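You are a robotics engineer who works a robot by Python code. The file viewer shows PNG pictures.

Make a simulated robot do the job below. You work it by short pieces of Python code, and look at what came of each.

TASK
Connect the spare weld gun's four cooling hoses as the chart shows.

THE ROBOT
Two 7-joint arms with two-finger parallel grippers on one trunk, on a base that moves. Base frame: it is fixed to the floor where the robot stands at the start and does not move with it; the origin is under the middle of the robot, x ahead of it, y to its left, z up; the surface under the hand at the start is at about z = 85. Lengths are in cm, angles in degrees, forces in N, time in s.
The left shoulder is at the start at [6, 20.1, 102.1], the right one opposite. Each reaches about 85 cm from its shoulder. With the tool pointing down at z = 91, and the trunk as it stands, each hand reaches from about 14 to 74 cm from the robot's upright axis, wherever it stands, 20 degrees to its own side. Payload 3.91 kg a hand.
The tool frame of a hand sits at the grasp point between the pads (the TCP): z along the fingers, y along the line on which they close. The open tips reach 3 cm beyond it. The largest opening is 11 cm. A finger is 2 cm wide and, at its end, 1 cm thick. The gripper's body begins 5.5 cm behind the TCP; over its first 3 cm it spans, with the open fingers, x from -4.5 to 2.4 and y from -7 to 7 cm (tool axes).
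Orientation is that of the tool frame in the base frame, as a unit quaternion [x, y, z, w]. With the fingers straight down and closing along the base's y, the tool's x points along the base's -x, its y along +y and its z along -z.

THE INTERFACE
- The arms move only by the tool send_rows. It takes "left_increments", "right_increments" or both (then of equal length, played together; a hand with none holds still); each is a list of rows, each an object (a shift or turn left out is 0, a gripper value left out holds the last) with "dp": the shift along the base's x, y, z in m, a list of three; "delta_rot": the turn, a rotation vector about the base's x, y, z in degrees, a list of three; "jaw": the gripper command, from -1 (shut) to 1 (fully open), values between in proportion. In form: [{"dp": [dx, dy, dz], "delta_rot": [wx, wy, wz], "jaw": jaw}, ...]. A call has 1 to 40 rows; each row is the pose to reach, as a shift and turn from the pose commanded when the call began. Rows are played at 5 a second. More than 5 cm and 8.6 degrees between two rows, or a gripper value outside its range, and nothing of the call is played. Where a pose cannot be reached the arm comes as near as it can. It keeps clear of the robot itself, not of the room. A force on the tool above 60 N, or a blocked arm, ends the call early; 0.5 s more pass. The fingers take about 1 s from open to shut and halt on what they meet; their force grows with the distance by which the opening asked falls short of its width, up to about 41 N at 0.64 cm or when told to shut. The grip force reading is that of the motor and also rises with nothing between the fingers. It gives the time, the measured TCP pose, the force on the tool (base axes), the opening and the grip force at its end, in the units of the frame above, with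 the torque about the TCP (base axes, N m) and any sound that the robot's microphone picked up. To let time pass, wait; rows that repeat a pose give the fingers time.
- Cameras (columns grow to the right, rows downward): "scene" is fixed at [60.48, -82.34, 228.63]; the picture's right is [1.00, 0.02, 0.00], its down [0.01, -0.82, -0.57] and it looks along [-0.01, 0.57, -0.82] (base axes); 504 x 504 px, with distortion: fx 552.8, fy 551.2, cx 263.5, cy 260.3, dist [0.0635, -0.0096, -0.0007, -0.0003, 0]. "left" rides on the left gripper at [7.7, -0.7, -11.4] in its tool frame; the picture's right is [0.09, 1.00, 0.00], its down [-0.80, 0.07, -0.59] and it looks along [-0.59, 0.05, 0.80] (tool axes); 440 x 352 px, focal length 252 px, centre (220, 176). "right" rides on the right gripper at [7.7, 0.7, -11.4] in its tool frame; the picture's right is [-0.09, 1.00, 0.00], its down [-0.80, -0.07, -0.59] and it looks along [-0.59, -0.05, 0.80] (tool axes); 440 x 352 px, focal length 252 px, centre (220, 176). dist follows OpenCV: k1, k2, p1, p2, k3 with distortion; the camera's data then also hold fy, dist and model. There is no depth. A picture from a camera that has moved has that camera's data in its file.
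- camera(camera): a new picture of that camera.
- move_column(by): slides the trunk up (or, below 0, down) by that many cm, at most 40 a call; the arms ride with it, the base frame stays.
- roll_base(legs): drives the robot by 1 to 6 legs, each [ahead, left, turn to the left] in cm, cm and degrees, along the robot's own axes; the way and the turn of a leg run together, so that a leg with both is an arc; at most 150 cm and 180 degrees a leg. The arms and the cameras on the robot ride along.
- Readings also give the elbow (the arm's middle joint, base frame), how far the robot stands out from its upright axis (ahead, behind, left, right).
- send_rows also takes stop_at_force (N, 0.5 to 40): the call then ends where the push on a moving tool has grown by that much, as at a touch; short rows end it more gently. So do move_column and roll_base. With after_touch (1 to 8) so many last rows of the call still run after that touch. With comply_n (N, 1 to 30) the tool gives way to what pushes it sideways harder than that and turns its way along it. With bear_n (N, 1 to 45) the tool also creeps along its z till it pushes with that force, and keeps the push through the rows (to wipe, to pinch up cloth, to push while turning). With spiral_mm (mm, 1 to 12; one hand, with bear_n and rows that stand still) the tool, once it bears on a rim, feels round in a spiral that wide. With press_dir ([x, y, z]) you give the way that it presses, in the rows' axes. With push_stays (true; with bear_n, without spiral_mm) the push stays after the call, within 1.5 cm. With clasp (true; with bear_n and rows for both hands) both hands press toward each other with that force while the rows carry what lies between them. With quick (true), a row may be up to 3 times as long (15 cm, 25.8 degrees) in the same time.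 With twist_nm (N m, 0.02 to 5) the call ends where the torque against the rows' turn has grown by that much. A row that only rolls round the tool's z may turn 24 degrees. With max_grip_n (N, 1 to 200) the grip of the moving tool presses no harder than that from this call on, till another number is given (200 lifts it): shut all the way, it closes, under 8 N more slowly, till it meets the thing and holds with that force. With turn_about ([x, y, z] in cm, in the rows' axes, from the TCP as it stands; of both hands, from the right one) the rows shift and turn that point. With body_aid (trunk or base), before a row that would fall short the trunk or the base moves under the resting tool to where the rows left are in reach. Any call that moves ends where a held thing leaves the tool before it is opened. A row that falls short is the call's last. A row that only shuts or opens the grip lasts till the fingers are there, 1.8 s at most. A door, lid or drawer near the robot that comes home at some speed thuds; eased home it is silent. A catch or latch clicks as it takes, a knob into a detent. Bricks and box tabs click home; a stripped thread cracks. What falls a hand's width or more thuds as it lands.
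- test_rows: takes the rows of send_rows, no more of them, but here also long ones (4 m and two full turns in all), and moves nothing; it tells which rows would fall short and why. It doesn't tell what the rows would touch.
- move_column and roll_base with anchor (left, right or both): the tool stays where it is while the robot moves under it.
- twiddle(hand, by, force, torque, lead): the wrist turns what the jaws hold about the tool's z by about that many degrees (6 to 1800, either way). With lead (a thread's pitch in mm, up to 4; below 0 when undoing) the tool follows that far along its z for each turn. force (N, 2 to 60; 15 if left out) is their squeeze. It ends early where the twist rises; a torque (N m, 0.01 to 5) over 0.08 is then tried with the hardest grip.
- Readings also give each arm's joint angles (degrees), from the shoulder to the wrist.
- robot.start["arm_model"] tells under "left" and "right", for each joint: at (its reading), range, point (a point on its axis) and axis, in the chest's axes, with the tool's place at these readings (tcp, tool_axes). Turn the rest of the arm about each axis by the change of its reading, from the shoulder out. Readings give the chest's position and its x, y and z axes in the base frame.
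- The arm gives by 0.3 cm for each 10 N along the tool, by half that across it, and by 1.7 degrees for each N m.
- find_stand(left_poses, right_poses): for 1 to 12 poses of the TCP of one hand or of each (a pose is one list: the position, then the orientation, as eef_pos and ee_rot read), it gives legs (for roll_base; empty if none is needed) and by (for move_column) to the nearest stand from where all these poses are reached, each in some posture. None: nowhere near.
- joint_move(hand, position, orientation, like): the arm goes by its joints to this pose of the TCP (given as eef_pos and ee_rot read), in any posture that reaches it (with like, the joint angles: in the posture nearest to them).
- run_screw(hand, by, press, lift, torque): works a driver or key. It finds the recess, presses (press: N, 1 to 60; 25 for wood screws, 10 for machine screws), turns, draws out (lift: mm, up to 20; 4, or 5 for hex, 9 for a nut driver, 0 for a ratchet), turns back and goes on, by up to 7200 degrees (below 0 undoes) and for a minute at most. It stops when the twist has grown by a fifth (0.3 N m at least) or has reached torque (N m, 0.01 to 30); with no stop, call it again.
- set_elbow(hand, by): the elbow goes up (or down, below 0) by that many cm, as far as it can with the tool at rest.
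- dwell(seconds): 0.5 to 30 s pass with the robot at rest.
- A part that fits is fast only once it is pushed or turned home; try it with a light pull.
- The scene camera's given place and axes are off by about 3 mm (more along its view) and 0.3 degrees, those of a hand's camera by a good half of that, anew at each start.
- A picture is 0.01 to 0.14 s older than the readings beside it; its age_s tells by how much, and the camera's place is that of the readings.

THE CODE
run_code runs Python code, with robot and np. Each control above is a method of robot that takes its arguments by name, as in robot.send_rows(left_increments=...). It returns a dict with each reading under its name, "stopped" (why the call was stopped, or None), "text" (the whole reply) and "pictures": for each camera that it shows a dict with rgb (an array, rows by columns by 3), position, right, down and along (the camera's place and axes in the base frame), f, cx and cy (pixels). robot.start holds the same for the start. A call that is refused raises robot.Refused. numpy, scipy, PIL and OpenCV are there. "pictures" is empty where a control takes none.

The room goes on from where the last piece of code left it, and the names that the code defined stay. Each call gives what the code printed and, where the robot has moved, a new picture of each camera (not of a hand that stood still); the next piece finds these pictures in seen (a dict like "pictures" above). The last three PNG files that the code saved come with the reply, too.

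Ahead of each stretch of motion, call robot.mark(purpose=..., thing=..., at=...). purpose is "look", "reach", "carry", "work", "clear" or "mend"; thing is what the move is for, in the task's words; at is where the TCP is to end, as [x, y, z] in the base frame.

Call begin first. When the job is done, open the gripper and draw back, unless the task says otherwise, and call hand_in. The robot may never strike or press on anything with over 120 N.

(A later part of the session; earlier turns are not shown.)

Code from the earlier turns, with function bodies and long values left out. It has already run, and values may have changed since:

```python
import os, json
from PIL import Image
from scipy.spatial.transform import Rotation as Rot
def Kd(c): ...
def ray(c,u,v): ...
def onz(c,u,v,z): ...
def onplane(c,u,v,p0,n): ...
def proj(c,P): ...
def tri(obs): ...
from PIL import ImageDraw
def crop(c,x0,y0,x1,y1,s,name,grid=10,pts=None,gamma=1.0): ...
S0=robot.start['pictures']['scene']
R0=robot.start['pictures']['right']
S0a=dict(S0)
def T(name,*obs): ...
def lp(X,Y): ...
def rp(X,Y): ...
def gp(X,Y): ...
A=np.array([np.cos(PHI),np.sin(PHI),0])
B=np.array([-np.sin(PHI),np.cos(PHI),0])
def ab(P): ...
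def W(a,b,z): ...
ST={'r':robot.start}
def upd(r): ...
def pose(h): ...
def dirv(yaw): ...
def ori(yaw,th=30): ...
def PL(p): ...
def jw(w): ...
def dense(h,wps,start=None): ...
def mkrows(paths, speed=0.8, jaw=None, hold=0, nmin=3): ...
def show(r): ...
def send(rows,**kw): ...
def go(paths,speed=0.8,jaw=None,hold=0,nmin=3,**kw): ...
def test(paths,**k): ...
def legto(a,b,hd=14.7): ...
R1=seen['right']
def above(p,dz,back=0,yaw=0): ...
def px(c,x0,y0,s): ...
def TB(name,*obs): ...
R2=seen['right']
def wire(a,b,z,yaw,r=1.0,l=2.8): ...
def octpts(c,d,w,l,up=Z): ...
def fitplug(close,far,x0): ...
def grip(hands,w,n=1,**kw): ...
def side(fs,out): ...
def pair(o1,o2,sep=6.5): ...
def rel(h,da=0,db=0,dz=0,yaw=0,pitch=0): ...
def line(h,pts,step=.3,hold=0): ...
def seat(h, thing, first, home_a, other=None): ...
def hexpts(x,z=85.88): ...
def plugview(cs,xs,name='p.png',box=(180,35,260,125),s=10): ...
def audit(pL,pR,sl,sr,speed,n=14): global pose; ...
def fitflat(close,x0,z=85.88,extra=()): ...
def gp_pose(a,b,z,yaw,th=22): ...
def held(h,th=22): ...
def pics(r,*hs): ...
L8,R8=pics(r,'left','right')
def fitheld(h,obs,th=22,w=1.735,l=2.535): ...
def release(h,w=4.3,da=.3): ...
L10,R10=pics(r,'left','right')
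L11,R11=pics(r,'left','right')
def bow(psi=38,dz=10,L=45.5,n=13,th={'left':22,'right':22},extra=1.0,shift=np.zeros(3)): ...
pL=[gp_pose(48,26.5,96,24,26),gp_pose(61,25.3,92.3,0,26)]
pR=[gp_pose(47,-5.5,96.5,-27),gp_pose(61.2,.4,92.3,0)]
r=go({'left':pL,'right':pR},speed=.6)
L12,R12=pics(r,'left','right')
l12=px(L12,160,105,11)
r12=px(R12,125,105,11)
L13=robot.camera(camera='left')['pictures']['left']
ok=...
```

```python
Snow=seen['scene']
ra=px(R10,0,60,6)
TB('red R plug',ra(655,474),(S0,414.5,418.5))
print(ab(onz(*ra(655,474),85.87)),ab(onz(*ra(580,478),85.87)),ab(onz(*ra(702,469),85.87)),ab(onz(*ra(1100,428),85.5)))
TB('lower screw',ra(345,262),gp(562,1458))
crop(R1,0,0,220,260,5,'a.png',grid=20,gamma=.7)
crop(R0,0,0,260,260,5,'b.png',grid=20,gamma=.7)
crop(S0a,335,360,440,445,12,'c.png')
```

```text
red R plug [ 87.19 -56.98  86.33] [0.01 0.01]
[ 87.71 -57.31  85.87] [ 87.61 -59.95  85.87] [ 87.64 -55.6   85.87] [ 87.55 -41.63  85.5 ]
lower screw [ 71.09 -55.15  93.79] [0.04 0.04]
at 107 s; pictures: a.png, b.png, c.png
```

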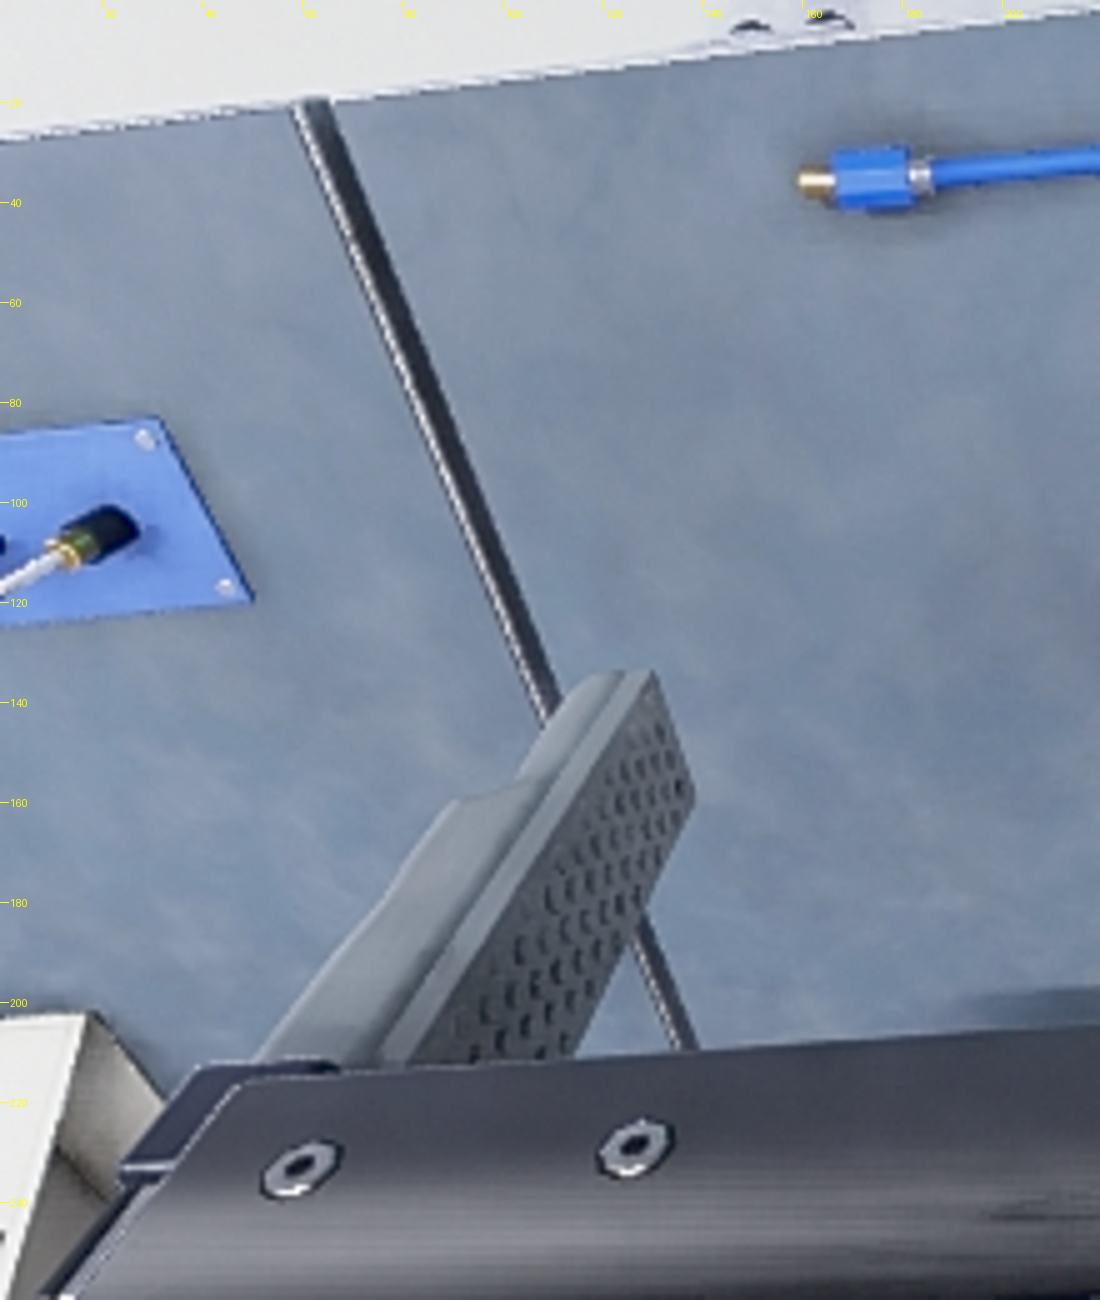

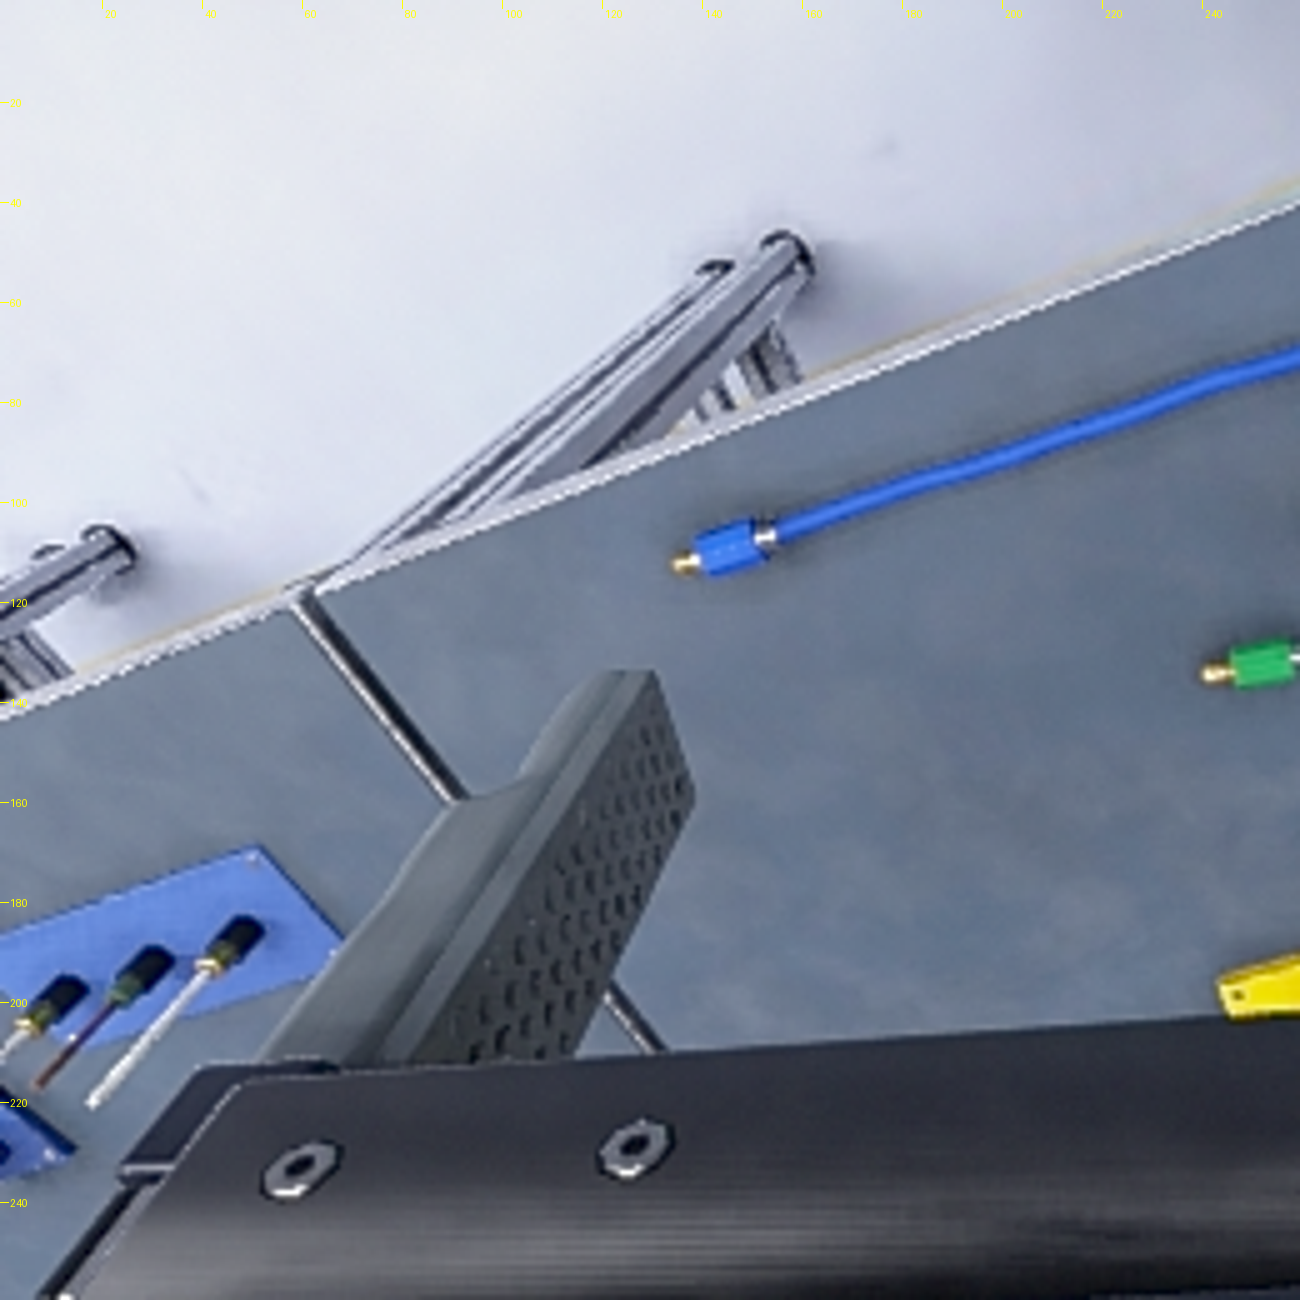

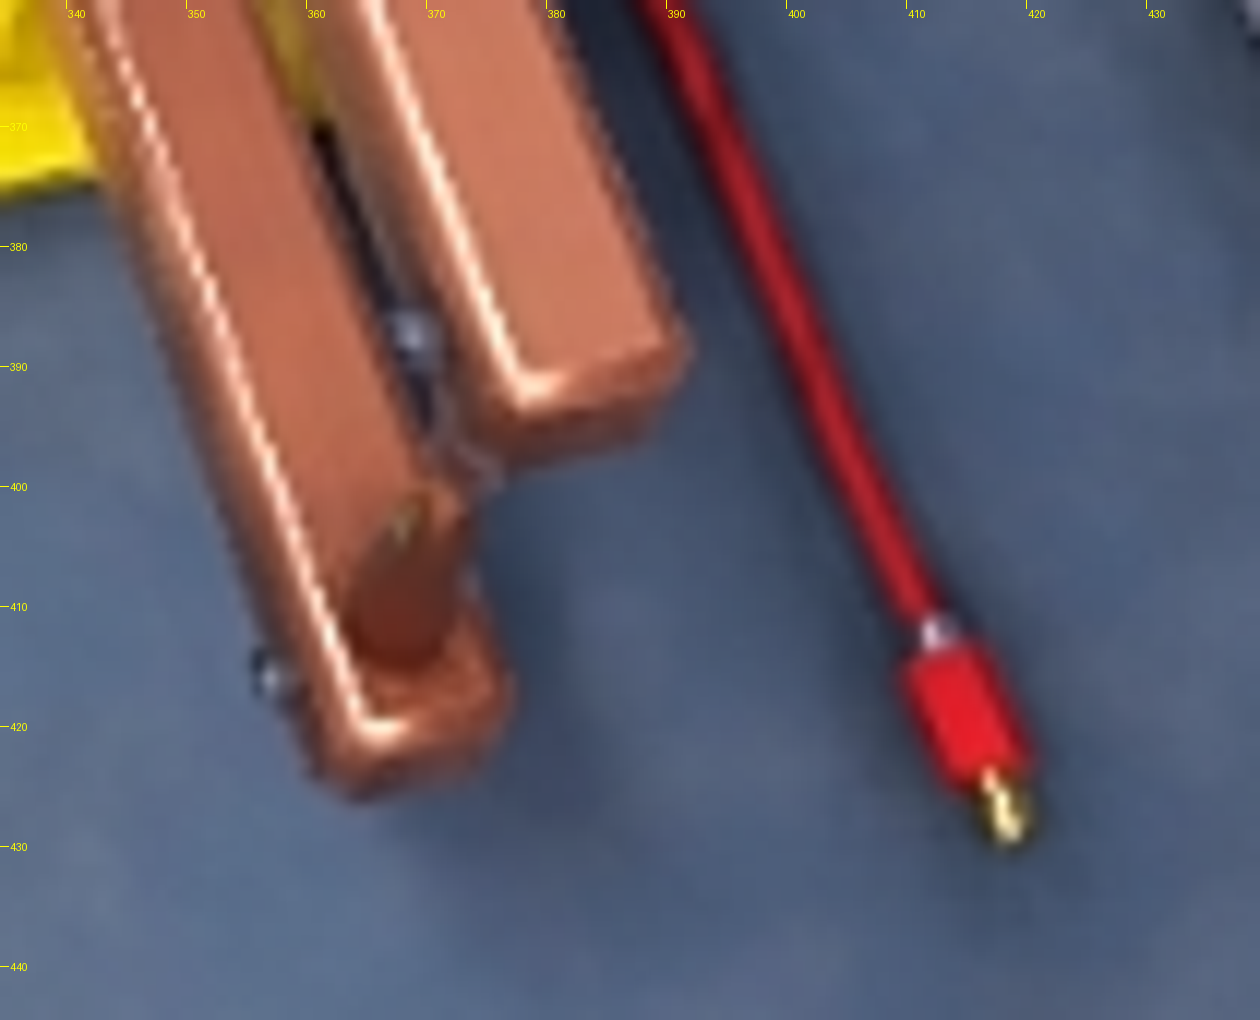

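```python
qa=px(R1,0,0,5);qb=px(R0,0,0,5);qc=px(S0,335,360,12)
for n,o,z in(('tray c1',qa(160,417),85.5),('tray c2',qa(254,598),85.5),('box',qa(88,1013),85),('box',qa(88,1013),95),('gap f',qa(312,102),85),('gap b',qa(680,1045),85),('leg1',qb(788,256),1),('leg2',qb(715,272),1),('leg3',qb(110,552),1),('yellow',qb(1000,285),0),('yellow',qb(1290,180),0),('edge',qb(1000,318),85),('edge',qb(1000,318),20)): print(n,ab(onz(*o,z)))
TB('driver handle top',qa(60,552),qb(206,967))
TB('upper screw',qc(412,335),ra(8,1040))
for z in(113,114,115,116): print(z,ab(onz(*qc(527,398),z)),ab(onz(*qc(690,345),z)))
for z in(95,96): print(z,ab(onz(*qc(375,735),z)),ab(onz(*qc(512,690),z)))
print('plate back',ab(onz(*qc(320,110),86)))
print('wall top',ab(onplane(S0,462,3,W(99.8,0,0),A)),ab(onplane(S0,502,62,W(99.8,0,0),A)))
import glob
print([f for f in sorted(os.listdir('pics')) if f.endswith('scene.png')])
crop(Snow,0,200,200,460,5,'a.png',grid=20,gamma=.6)
crop(R8,0,100,160,260,6,'b.png',grid=20,gamma=.8)
```

```text
tray c1 [ 40.98 -83.78  85.5 ]
tray c2 [ 48.78 -83.81  85.5 ]
box [  71.86 -105.61   85.  ]
box [ 63.81 -93.99  95.  ]
gap f [ 31.15 -72.93  85.  ]
gap b [ 77.34 -73.28  85.  ]
leg1 [ 33.73 -68.75   1.  ]
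leg2 [ 32.58 -76.25   1.  ]
leg3 [  35.04 -155.14    1.  ]
yellow [ 43.36 -50.24   0.  ]
yellow [ 44.15 -20.46   0.  ]
edge [ 30.91 -39.16  85.  ]
edge [ 42.62 -48.54  20.  ]
driver handle top [ 45.04 -88.21  88.66] [0.07 0.07]
upper screw [ 71.22 -55.08 111.98] [0.02 0.02]
113 [ 72.55 -57.03 113.  ] [ 75.77 -56.77 113.  ]
114 [ 72.25 -57.36 114.  ] [ 75.44 -57.1  114.  ]
115 [ 71.94 -57.69 115.  ] [ 75.11 -57.43 115.  ]
116 [ 71.64 -58.01 116.  ] [ 74.78 -57.76 116.  ]
95 [ 72.46 -57.11  95.  ] [ 75.48 -56.88  95.  ]
96 [ 72.2  -57.39  96.  ] [ 75.2  -57.16  96.  ]
plate back [ 78.55 -40.58  86.  ]
wall top [ 99.8   -3.15 166.99] [ 99.8  -20.64 165.92]
['000_scene.png', '001_scene.png', '002_scene.png', '003_scene.png', '004_scene.png', '005_scene.png', '006_scene.png', '007_scene.png', '009_scene.png', '011_scene.png', '014_scene.png', '016_scene.png', '018_scene.png', '022_scene.png', '025_scene.png', '027_scene.png', '030_scene.png', '032_scene.png', '036_scene.png', '040_scene.png', '044_scene.png', '048_scene.png', '052_scene.png', '055_scene.png', '057_scene.png', '062_scene.png', '066_scene.png', '072_scene.png', '076_scene.png', '082_scene.png', '085_scene.png', '088_scene.png', '093_scene.png', '101_scene.png']
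at 107 s; pictures: a.png, b.png
```

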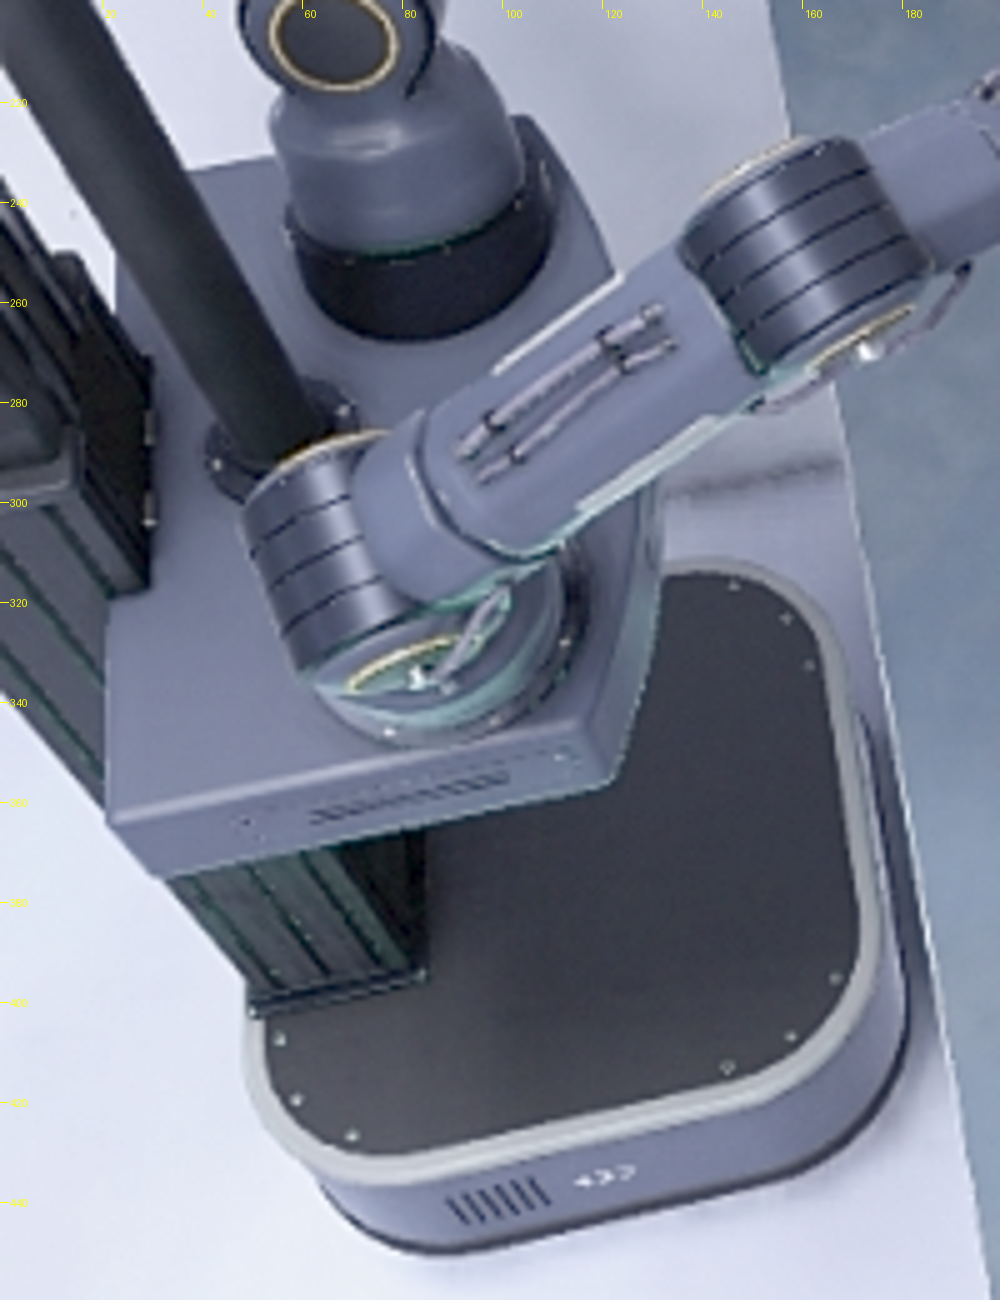

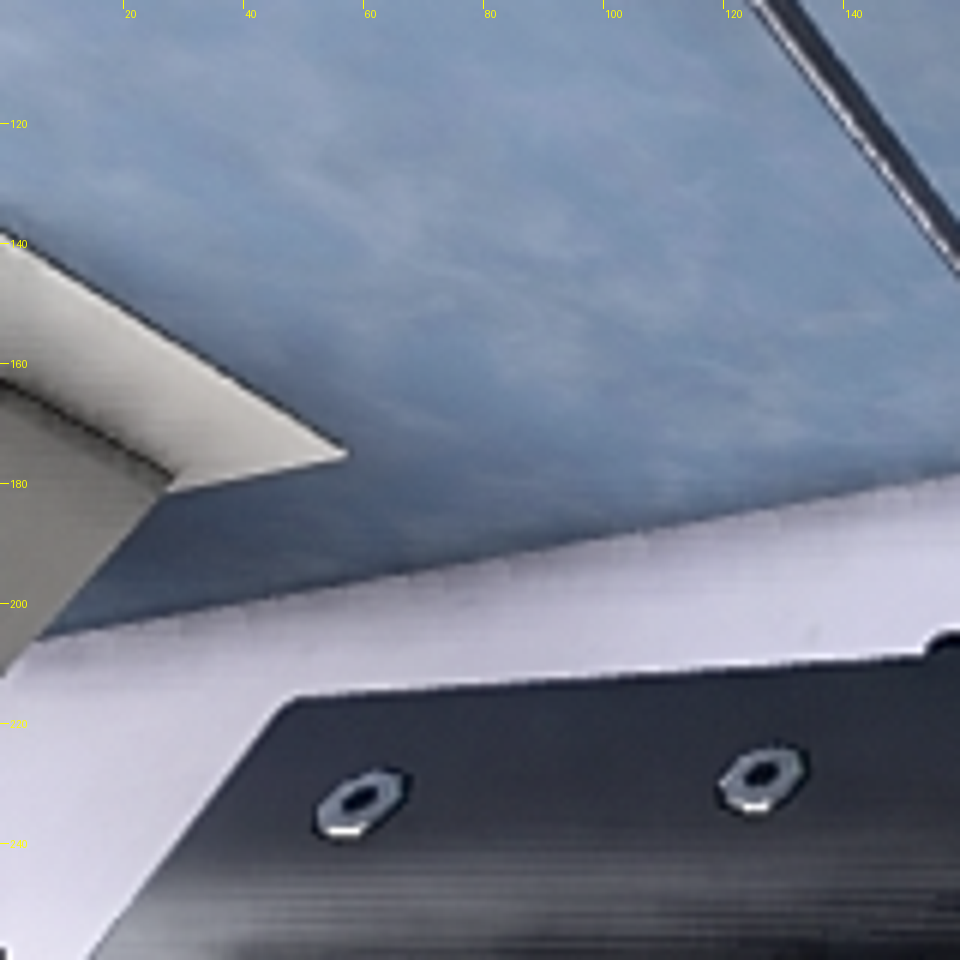

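```python
def cam_in_robot(c,r):
    x,y,h=r['robot x, y, heading'];Q=Rot.from_euler('z',-h,degrees=True);c=dict(c)
    c['position']=Q.apply(np.array(c['position'])-[x,y,0])
    for k in('right','down','along'): c[k]=Q.apply(np.array(c[k],float))
    return c
Ca=cam_in_robot(S0,robot.start);Cb=cam_in_robot(Snow,ST['r'])
pa=px(Ca,0,220,6);pb=px(Cb,0,200,5)
for n,u,v in(('chest FR top',(548,935),(590,728)),('chest FR bot',(597,1012),(615,780)),('chest BR bot',(42,1005),(155,880)),('base screw',(863,1292),(790,1036)),('base screw2',(779,1310),(727,1067)),('col',(462,1105),(421,973)),('base screw FL',(947,706),(734,584))):
    print(n,*tri([pa(*u),pb(*v)]))
for n,u,z in(('base side',(650,1445),4),('base side top',(650,1365),26),('base front',(1080,900),4),('base front top',(1025,1050),26),('base corner',(1000,1355),4),('chest nose',(772,600),79),('chest nose',(750,720),79)): print(n,onz(*pa(*u),z))
AM=robot.start['arm_model']
def fk(h,q):
    m=AM[h];R=np.eye(3);t=np.zeros(3);pts=[];axs=[]
    for i in range(7):
        p=np.array(m['point'][i]);ax=np.array(m['axis'][i]);ax=ax/np.linalg.norm(ax)
        pts.append(R@p+t);axs.append(R@ax)
        Ri=Rot.from_rotvec(ax*np.radians(q[i]-m['at'][i])).as_matrix()
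        t=R@(p-Ri@p)+t;R=R@Ri
    return R@np.array(m['tcp'])+t,R@np.array(m['tool_axes']).T,np.array(pts),np.array(axs)
def chest(r=None):
    r=r or ST['r'];return np.array(r['chest position']),np.array(r['chest axes']).T
for h in('left','right'):
    p,R,pts,_=fk(h,ST['r'][h+'_joint angles']);c,C=chest();print(h,c+C@p,ST['r'][h+'_eef_pos'],c+C@pts[3],ST['r'][h+'_elbow'],np.degrees((Rot.from_matrix(C@R)*pose(h)[1].inv()).magnitude()))
```

```text
chest FR top [ 13.53 -23.93  88.24] [0.3730044417288111, 0.37300444172883296]
chest FR bot [ 13.75 -24.19  81.04] [0.14561083025704288, 0.1456108302570502]
chest BR bot [-11.9  -23.82  80.29] [0.061385018611814036, 0.0613850186118164]
base screw [ 15.99 -20.3   27.24] [0.2065464973476472, 0.20654649734765732]
base screw2 [ 11.13 -21.42  27.03] [0.13730634925457047, 0.13730634925454316]
col [-9.92 -9.55 28.72] [0.19471446525859082, 0.19471446525861036]
base screw FL [16.35 17.74 29.41] [0.21660252226838847, 0.2166025222684006]
base side [ -1.35 -23.3    4.  ]
base side top [  3.85 -24.51  26.  ]
base front [22.47 14.91  4.  ]
base front top [23.82 -4.81 26.  ]
base corner [ 20.67 -17.36   4.  ]
chest nose [17.83 -1.51 79.  ]
chest nose [17.83 -8.28 79.  ]
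left [55.45 40.72 94.24] [55.66, 40.57, 94.32] [ 19.14  39.52 127.25] [18.77, 39.47, 127.33] 0.08798424753112302
right [61.85 16.86 94.27] [62.02, 16.8, 94.22] [ 35.51  -7.69 124.13] [35.13, -7.87, 124.46] 0.1658539291186521
at 107 s; pictures: none, as the robot has not moved
```

```python
print('driver tip',ab(onplane(*qb(92,1103),W(45,0,0),A)))
S7=px(S0,220,240,9)
for p in((178,460),(160,530),(172,620),(185,690),(230,748)): print(ab(onplane(*S7(*p),W(0,-16.8,0),B)))
import scipy.linalg as sla, time
def rodsim(path,ell=25.,mu=.7,N=36,Lh=91.3,steps_per_cm=2,obs=None):
    # quasi-static planar rod with Coulomb friction; path: rows of (a,b,nose yaw)
    ds=Lh/N;X=np.c_[np.full(N+1,87.5),-57.3+ds*np.arange(N+1)]
    EI=ell**3;fr=mu*ds*np.ones(N+1);fr[-1]+=mu*20
    D=np.zeros((N-1,N+1))
    for i in range(N-1):D[i,i:i+3]=[1,-2,1]
    Kb=np.kron(EI/ds**3*D.T@D,np.eye(2));ks=3e4;out=[];fmax=0
    for k in range(1,len(path)):
        p0,p1=np.array(path[k-1],float),np.array(path[k],float)
        n=int(max(np.linalg.norm((p1-p0)[:2])*steps_per_cm,abs(p1[2]-p0[2])/1.5,1))
        for j in range(1,n+1):
            p=p0+(p1-p0)*j/n;d=np.array([np.cos(np.radians(p[2])),np.sin(np.radians(p[2]))])
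            X0=X.copy();X[0]=p[:2];X[1]=p[:2]-d*ds
            for it in range(14):
                H=Kb.copy();g=Kb@X.ravel()
                e=np.diff(X,axis=0);l=np.linalg.norm(e,axis=1);t=e/l[:,None]
                J=np.zeros((N,2*N+2))
                for i in range(N):J[i,2*i:2*i+2]=-t[i];J[i,2*i+2:2*i+4]=t[i]
                H+=ks*J.T@J;g+=ks*J.T@(l-ds)
                v=X-X0;w=fr/np.maximum(np.linalg.norm(v,axis=1),.02)
                H[np.diag_indices(2*N+2)]+=np.repeat(w,2);g+=(w[:,None]*v).ravel()
                cont=[]
                for (a0,a1,b0,b1) in obs:
                    q=np.clip(X,[a0,b0],[a1,b1]);dd=X-q;dist=np.linalg.norm(dd,axis=1)
                    for i in np.where((dist<1.5)&(dist>0))[0]:
                        nn=dd[i]/dist[i];H[2*i:2*i+2,2*i:2*i+2]+=400*np.outer(nn,nn);g[2*i:2*i+2]+=400*(dist[i]-1.5)*nn;cont.append(i)
                X[2:]-=np.linalg.solve(H[4:,4:],g[4:]).reshape(-1,2)
            if j%max(1,n//2)==0 or j==n: out.append(X.copy())
    return out
OBS=[(66,82,-41,9.3),(66,80,18,32.3),(99.8,120,-200,60)]
def drawsim(outs,name):
    s=6;im=Image.new('RGB',(170*s,95*s),'white');d=ImageDraw.Draw(im)
    f=lambda a,b:((55-b)*s,(105-a)*s)
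    def rect(a0,a1,b0,b1,c): d.rectangle([f(a1,b1),f(a0,b0)],outline=c)
    rect(30.7,99.8,-73,42.7,'gray');rect(66,82,-41,9.3,'orange');rect(66,80,18,32.3,'gray');rect(72,75.3,-57.5,-20,'brown');rect(41,49,-110,-84,'blue');rect(48,64,-38,25,'green')
    for i,X in enumerate(outs):
        k=i/max(1,len(outs)-1);d.line([f(*x) for x in X],fill=(int(255*k),0,int(255*(1-k))),width=3 if i==len(outs)-1 else 1)
        x,y=f(*X[-1]);d.ellipse([x-3,y-3,x+3,y+3],fill='black')
    im.save(name)
path=[(87.5,-57.3,-90),(85,-66,-105),(77,-72,-135),(66,-72,-165),(48,-70,-175),(38,-55,-225),(36,-10,-255),(36,28,-262)]
t0=time.time();o=rodsim(path,obs=OBS);print(time.time()-t0,o[-1][-1],o[-1][-2]);drawsim(o,'s1.png')
o=rodsim(path,ell=17,mu=1,obs=OBS);print(o[-1][-1]);drawsim(o,'s2.png')
```

```text
driver tip [ 45.   -87.49  98.32]
[ 49.89 -16.8  100.5 ]
[ 49.18 -16.8   96.66]
[ 49.35 -16.8   91.01]
[ 49.6  -16.8   86.33]
[ 50.97 -16.8   81.77]
1.8825411796569824 [ 74.47 -53.5 ] [ 72.81 -51.59]
[ 78.63 -47.24]
at 107 s; pictures: s1.png, s2.png
```

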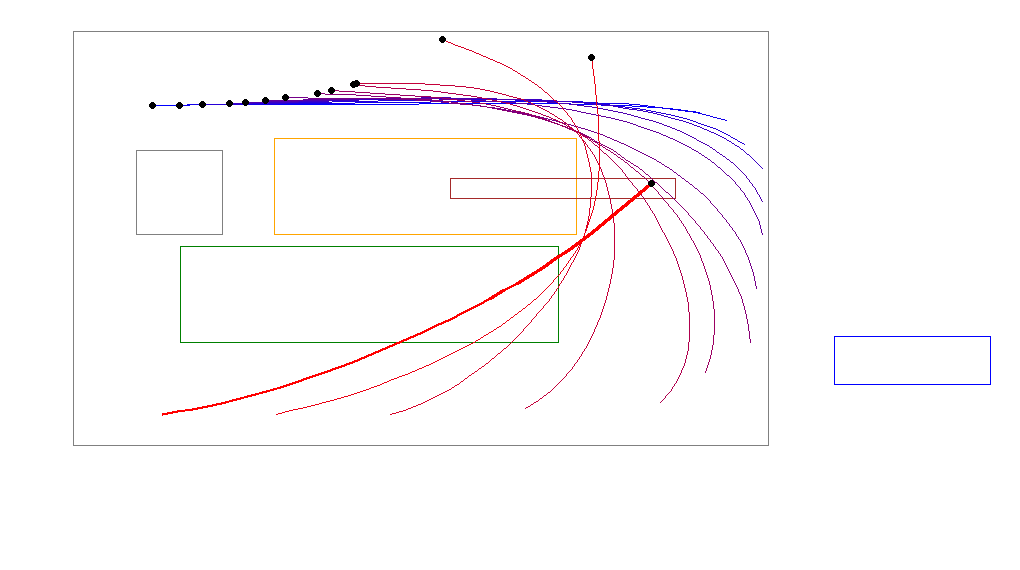

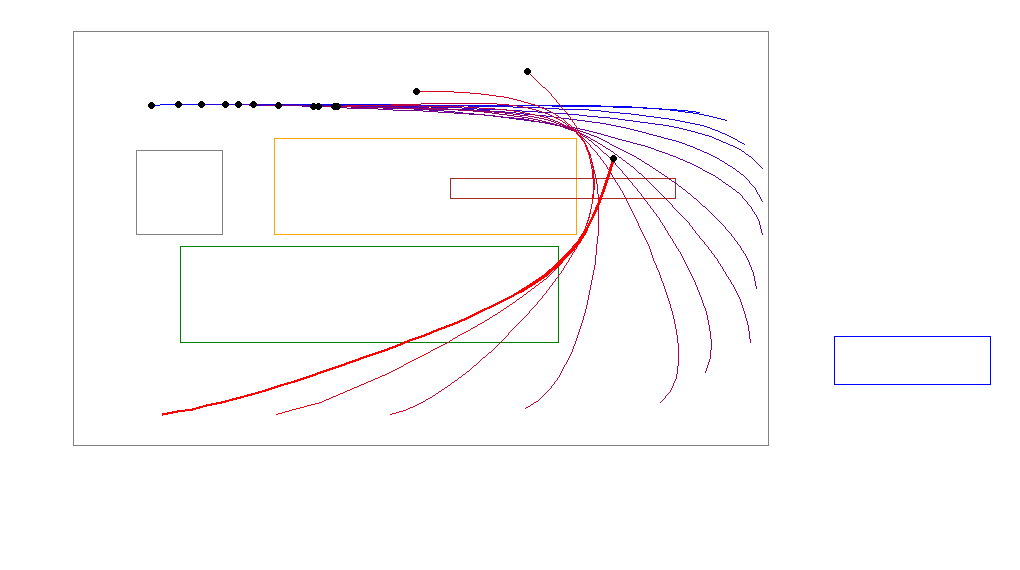

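```python
BOX=[((30.7,99.8),(-200,42.7),(80,85)),((66,82),(-41,9.3),(84,86)),((66,80),(18,32.3),(84,86)),((99.8,120),(-200,60),(0,170)),
     ((71.7,75.4),(-57.5,-10),(92,96)),((71.7,75.4),(-57.5,5),(110,114.3)),((72.5,74.5),(-56.3,-54),(96,110)),((68,79),(-38,8),(85,98))]
def rod3(path,ell=22.,mu=.7,N=36,Lh=91.3,spc=1.5,X=None):
    # path rows: a,b,z,hand yaw (direction in which the hose leaves the fingers), pitch down
    ds=Lh/N;n3=3*(N+1)
    if X is None: X=np.c_[np.full(N+1,87.5),-57.3+ds*np.arange(N+1),np.full(N+1,85.5)]
    X=X.copy();EI=ell**3;m=ds*np.ones(N+1);m[-1]+=15
    D=np.zeros((N-1,N+1))
    for i in range(N-1):D[i,i:i+3]=[1,-2,1]
    Kb=np.kron(EI/ds**3*D.T@D,np.eye(3));ks=3e4;kc=150.;out=[];hits={}
    Nf=m.copy();ii=np.arange(N)
    for k in range(1,len(path)):
        p0,p1=np.array(path[k-1],float),np.array(path[k],float)
        n=int(max(np.linalg.norm((p1-p0)[:3])*spc,np.abs(p1[3:]-p0[3:]).max()/1.5,1))
        for j in range(1,n+1):
            p=p0+(p1-p0)*j/n;y,t_=np.radians(p[3:5]);d=np.array([np.cos(y)*np.cos(t_),np.sin(y)*np.cos(t_),-np.sin(t_)])
            X0=X.copy();X[0]=p[:3];X[1]=p[:3]+d*ds
            for it in range(12):
                H=Kb.copy();g=Kb@X.ravel();g[2::3]+=m
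                e=np.diff(X,axis=0);l=np.linalg.norm(e,axis=1);t=e/l[:,None]
                J=np.zeros((N,n3))
                for c in range(3):J[ii,3*ii+c]=-t[:,c];J[ii,3*ii+3+c]=t[:,c]
                H+=ks*J.T@J;g+=ks*J.T@(l-ds);Nn=np.zeros(N+1)
                for bi,bx in enumerate(BOX):
                    bx=np.array(bx,float);rad=.5 if bi==0 else 1.2
                    if bi in(1,2): bx=bx.copy();bx[2,1]=85.8
                    q=np.clip(X,bx[:,0],bx[:,1]);dd=X-q;dist=np.linalg.norm(dd,axis=1)
                    for i in np.where(dist<rad)[0]:
                        if dist[i]>1e-9: nn=dd[i]/dist[i];pen=rad-dist[i]
                        else: nn=np.array([0,0,1.]);pen=min(rad+bx[2,1]-X[i,2],1.5)
                        H[3*i:3*i+3,3*i:3*i+3]+=kc*np.outer(nn,nn);g[3*i:3*i+3]-=kc*pen*nn;Nn[i]+=kc*pen
                        if bi>0 and it==11: hits.setdefault(bi,set()).add(k)
                Nf=.7*Nf+.3*Nn
                v=X-X0;w=mu*Nf/np.maximum(np.linalg.norm(v,axis=1),.03)+.25
                H[np.diag_indices(n3)]+=np.repeat(w,3);g+=(w[:,None]*v).ravel()
                dx=np.linalg.solve(H[6:,6:],g[6:]).reshape(-1,3);mx=np.abs(dx).max()
                X[2:]-=dx*min(1,.8/mx)
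        out.append(X.copy())
    return out,hits
def draw3(outs,name):
    s=5;im=Image.new('RGB',(170*s+150*s,150*s),'white');d=ImageDraw.Draw(im)
    f=lambda a,b:((55-b)*s,(105-a)*s);g=lambda a,z:(170*s+(a+45)*s,(180-z)*s)
    for bx in BOX:
        d.rectangle([f(bx[0][1],bx[1][1]),f(bx[0][0],max(bx[1][0],-110))],outline='gray');d.rectangle([g(bx[0][0],bx[2][1]),g(bx[0][1],bx[2][0])],outline='gray')
    d.rectangle([f(49,-84),f(41,-110)],outline='blue');d.rectangle([f(64,25),f(48,-38)],outline='green')
    for i,X in enumerate(outs):
        k=i/max(1,len(outs)-1);c=(int(255*k),0,int(255*(1-k)));w=3 if i==len(outs)-1 else 1
        d.line([f(*x[:2]) for x in X],fill=c,width=w);d.line([g(x[0],x[2]) for x in X],fill=c,width=w)
        x,y=f(*X[-1][:2]);d.ellipse([x-3,y-3,x+3,y+3],fill='black')
    im.save(name)
path=[(87.5,-57.3,85.9,90,0),(84,-65,88,80,0),(72,-70,90,50,0),(55,-68,92,25,0),(44,-66,95,10,0),(10,-66,95,10,0),(-30,-66,95,10,0),(-24,-36,95,10,0),(-17,-12,95,10,0),(-5,10,95,-45,0),(16,19,95,-45,0),(36,27,95,-45,0),(37,29,86,-80,0)]
for nm,ell,mu in(('s1.png',22,.7),('s2.png',28,.5)):
    t0=time.time();o,h=rod3(path,ell,mu);print(time.time()-t0,h,[x[-1][:2].round(0).tolist() for x in o]);draw3(o,nm)
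```

```text
6.803748369216919 {1: {3, 4, 5, 6}, 7: {3, 4, 5, 6}} [[88.0, 26.0], [88.0, 18.0], [88.0, 12.0], [88.0, 5.0], [93.0, -30.0], [58.0, -48.0], [59.0, -48.0], [60.0, -51.0], [58.0, -52.0], [58.0, -53.0], [56.0, -55.0], [56.0, -57.0]]
5.483869552612305 {1: {3, 4, 5, 6}, 7: {4, 5, 6}} [[88.0, 26.0], [88.0, 18.0], [90.0, 11.0], [91.0, 4.0], [94.0, -32.0], [59.0, -49.0], [64.0, -52.0], [60.0, -54.0], [59.0, -54.0], [60.0, -59.0], [57.0, -59.0], [57.0, -60.0]]
at 107 s; pictures: s1.png, s2.png
```

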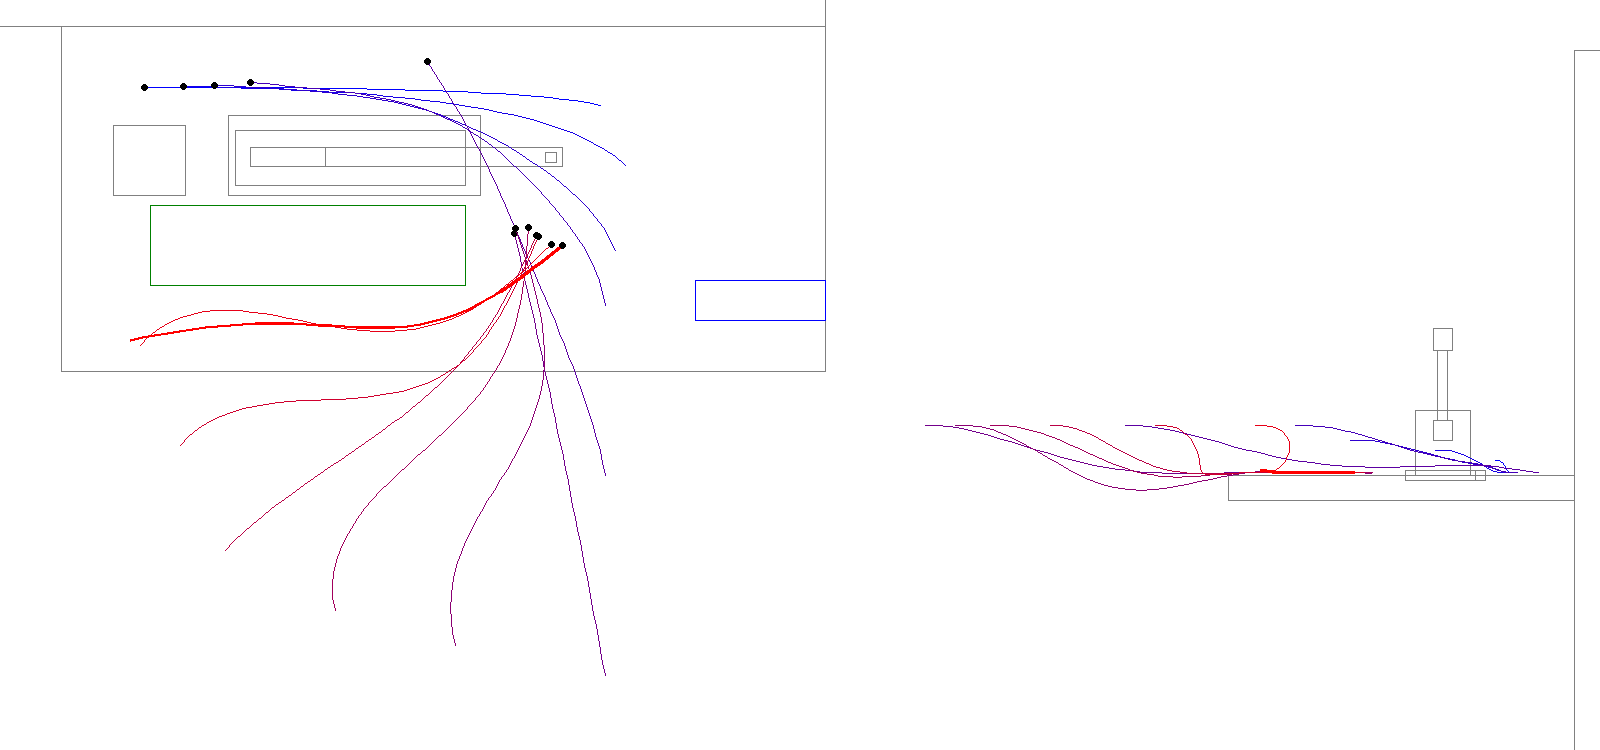

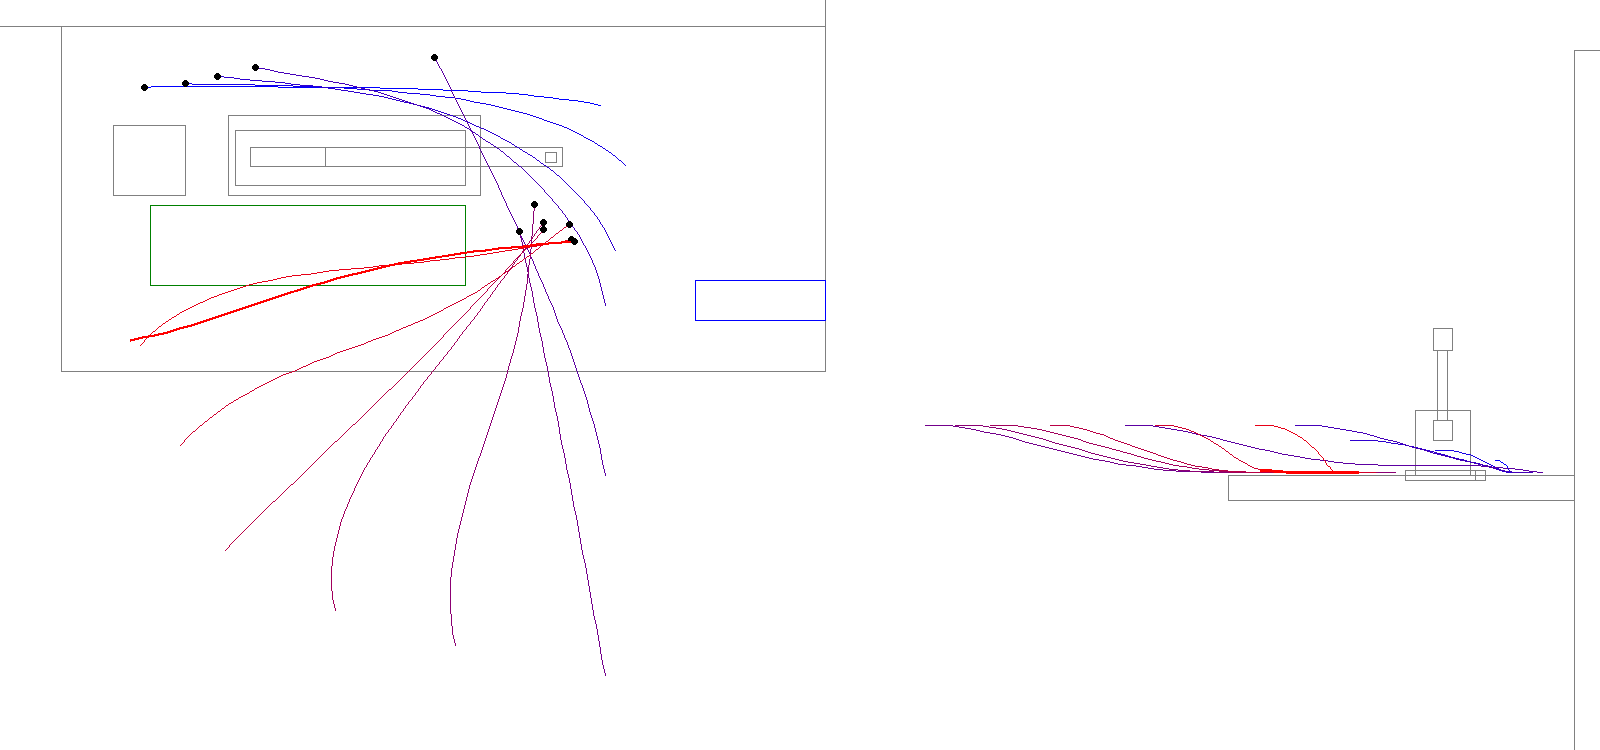

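```python
for z in(0,30,100): print(z,[ab(onz(S0,u,v,z))[:2].round(0).tolist() for u,v in((0,0),(0,250),(0,400),(0,503),(100,503),(200,503))])
# floor mosaic from all pictures so far
def load(f):
    j=json.load(open(f[:-4]+'.json'));return j
print(load('pics/088_right.png'))
for c,n in((R2,'a.png'),(R11,'b.png')): crop(c,0,0,220,290,4,n,grid=20,gamma=.9)
for u,v in((2,143),(100,205),(20,203),(60,215),(10,280)): print(ab(onz(R2,u,v,0)))
```

```text
0 [[-55.0, 326.0], [-52.0, 97.0], [-50.0, 16.0], [-48.0, -26.0], [-12.0, -36.0], [25.0, -45.0]]
30 [[-43.0, 271.0], [-40.0, 71.0], [-38.0, 1.0], [-37.0, -35.0], [-6.0, -44.0], [26.0, -52.0]]
100 [[-15.0, 142.0], [-13.0, 13.0], [-12.0, -33.0], [-11.0, -56.0], [10.0, -62.0], [30.0, -67.0]]
{'position': [32.09, -4.42, 105.79], 'right': [0.7017, 0.7114, 0.0382], 'down': [0.348, -0.3889, 0.853], 'along': [0.6218, -0.5853, -0.5204], 'f': 251.9, 'cx': 220.0, 'cy': 176.0, 'age_s': 0.031}
[-133.31 -138.88    0.  ]
[-165.06 -289.97    0.  ]
[-244.78 -250.61    0.  ]
[-244.98 -311.28    0.  ]
[-2000.05 -1710.06     0.  ]
at 107 s; pictures: a.png, b.png
```

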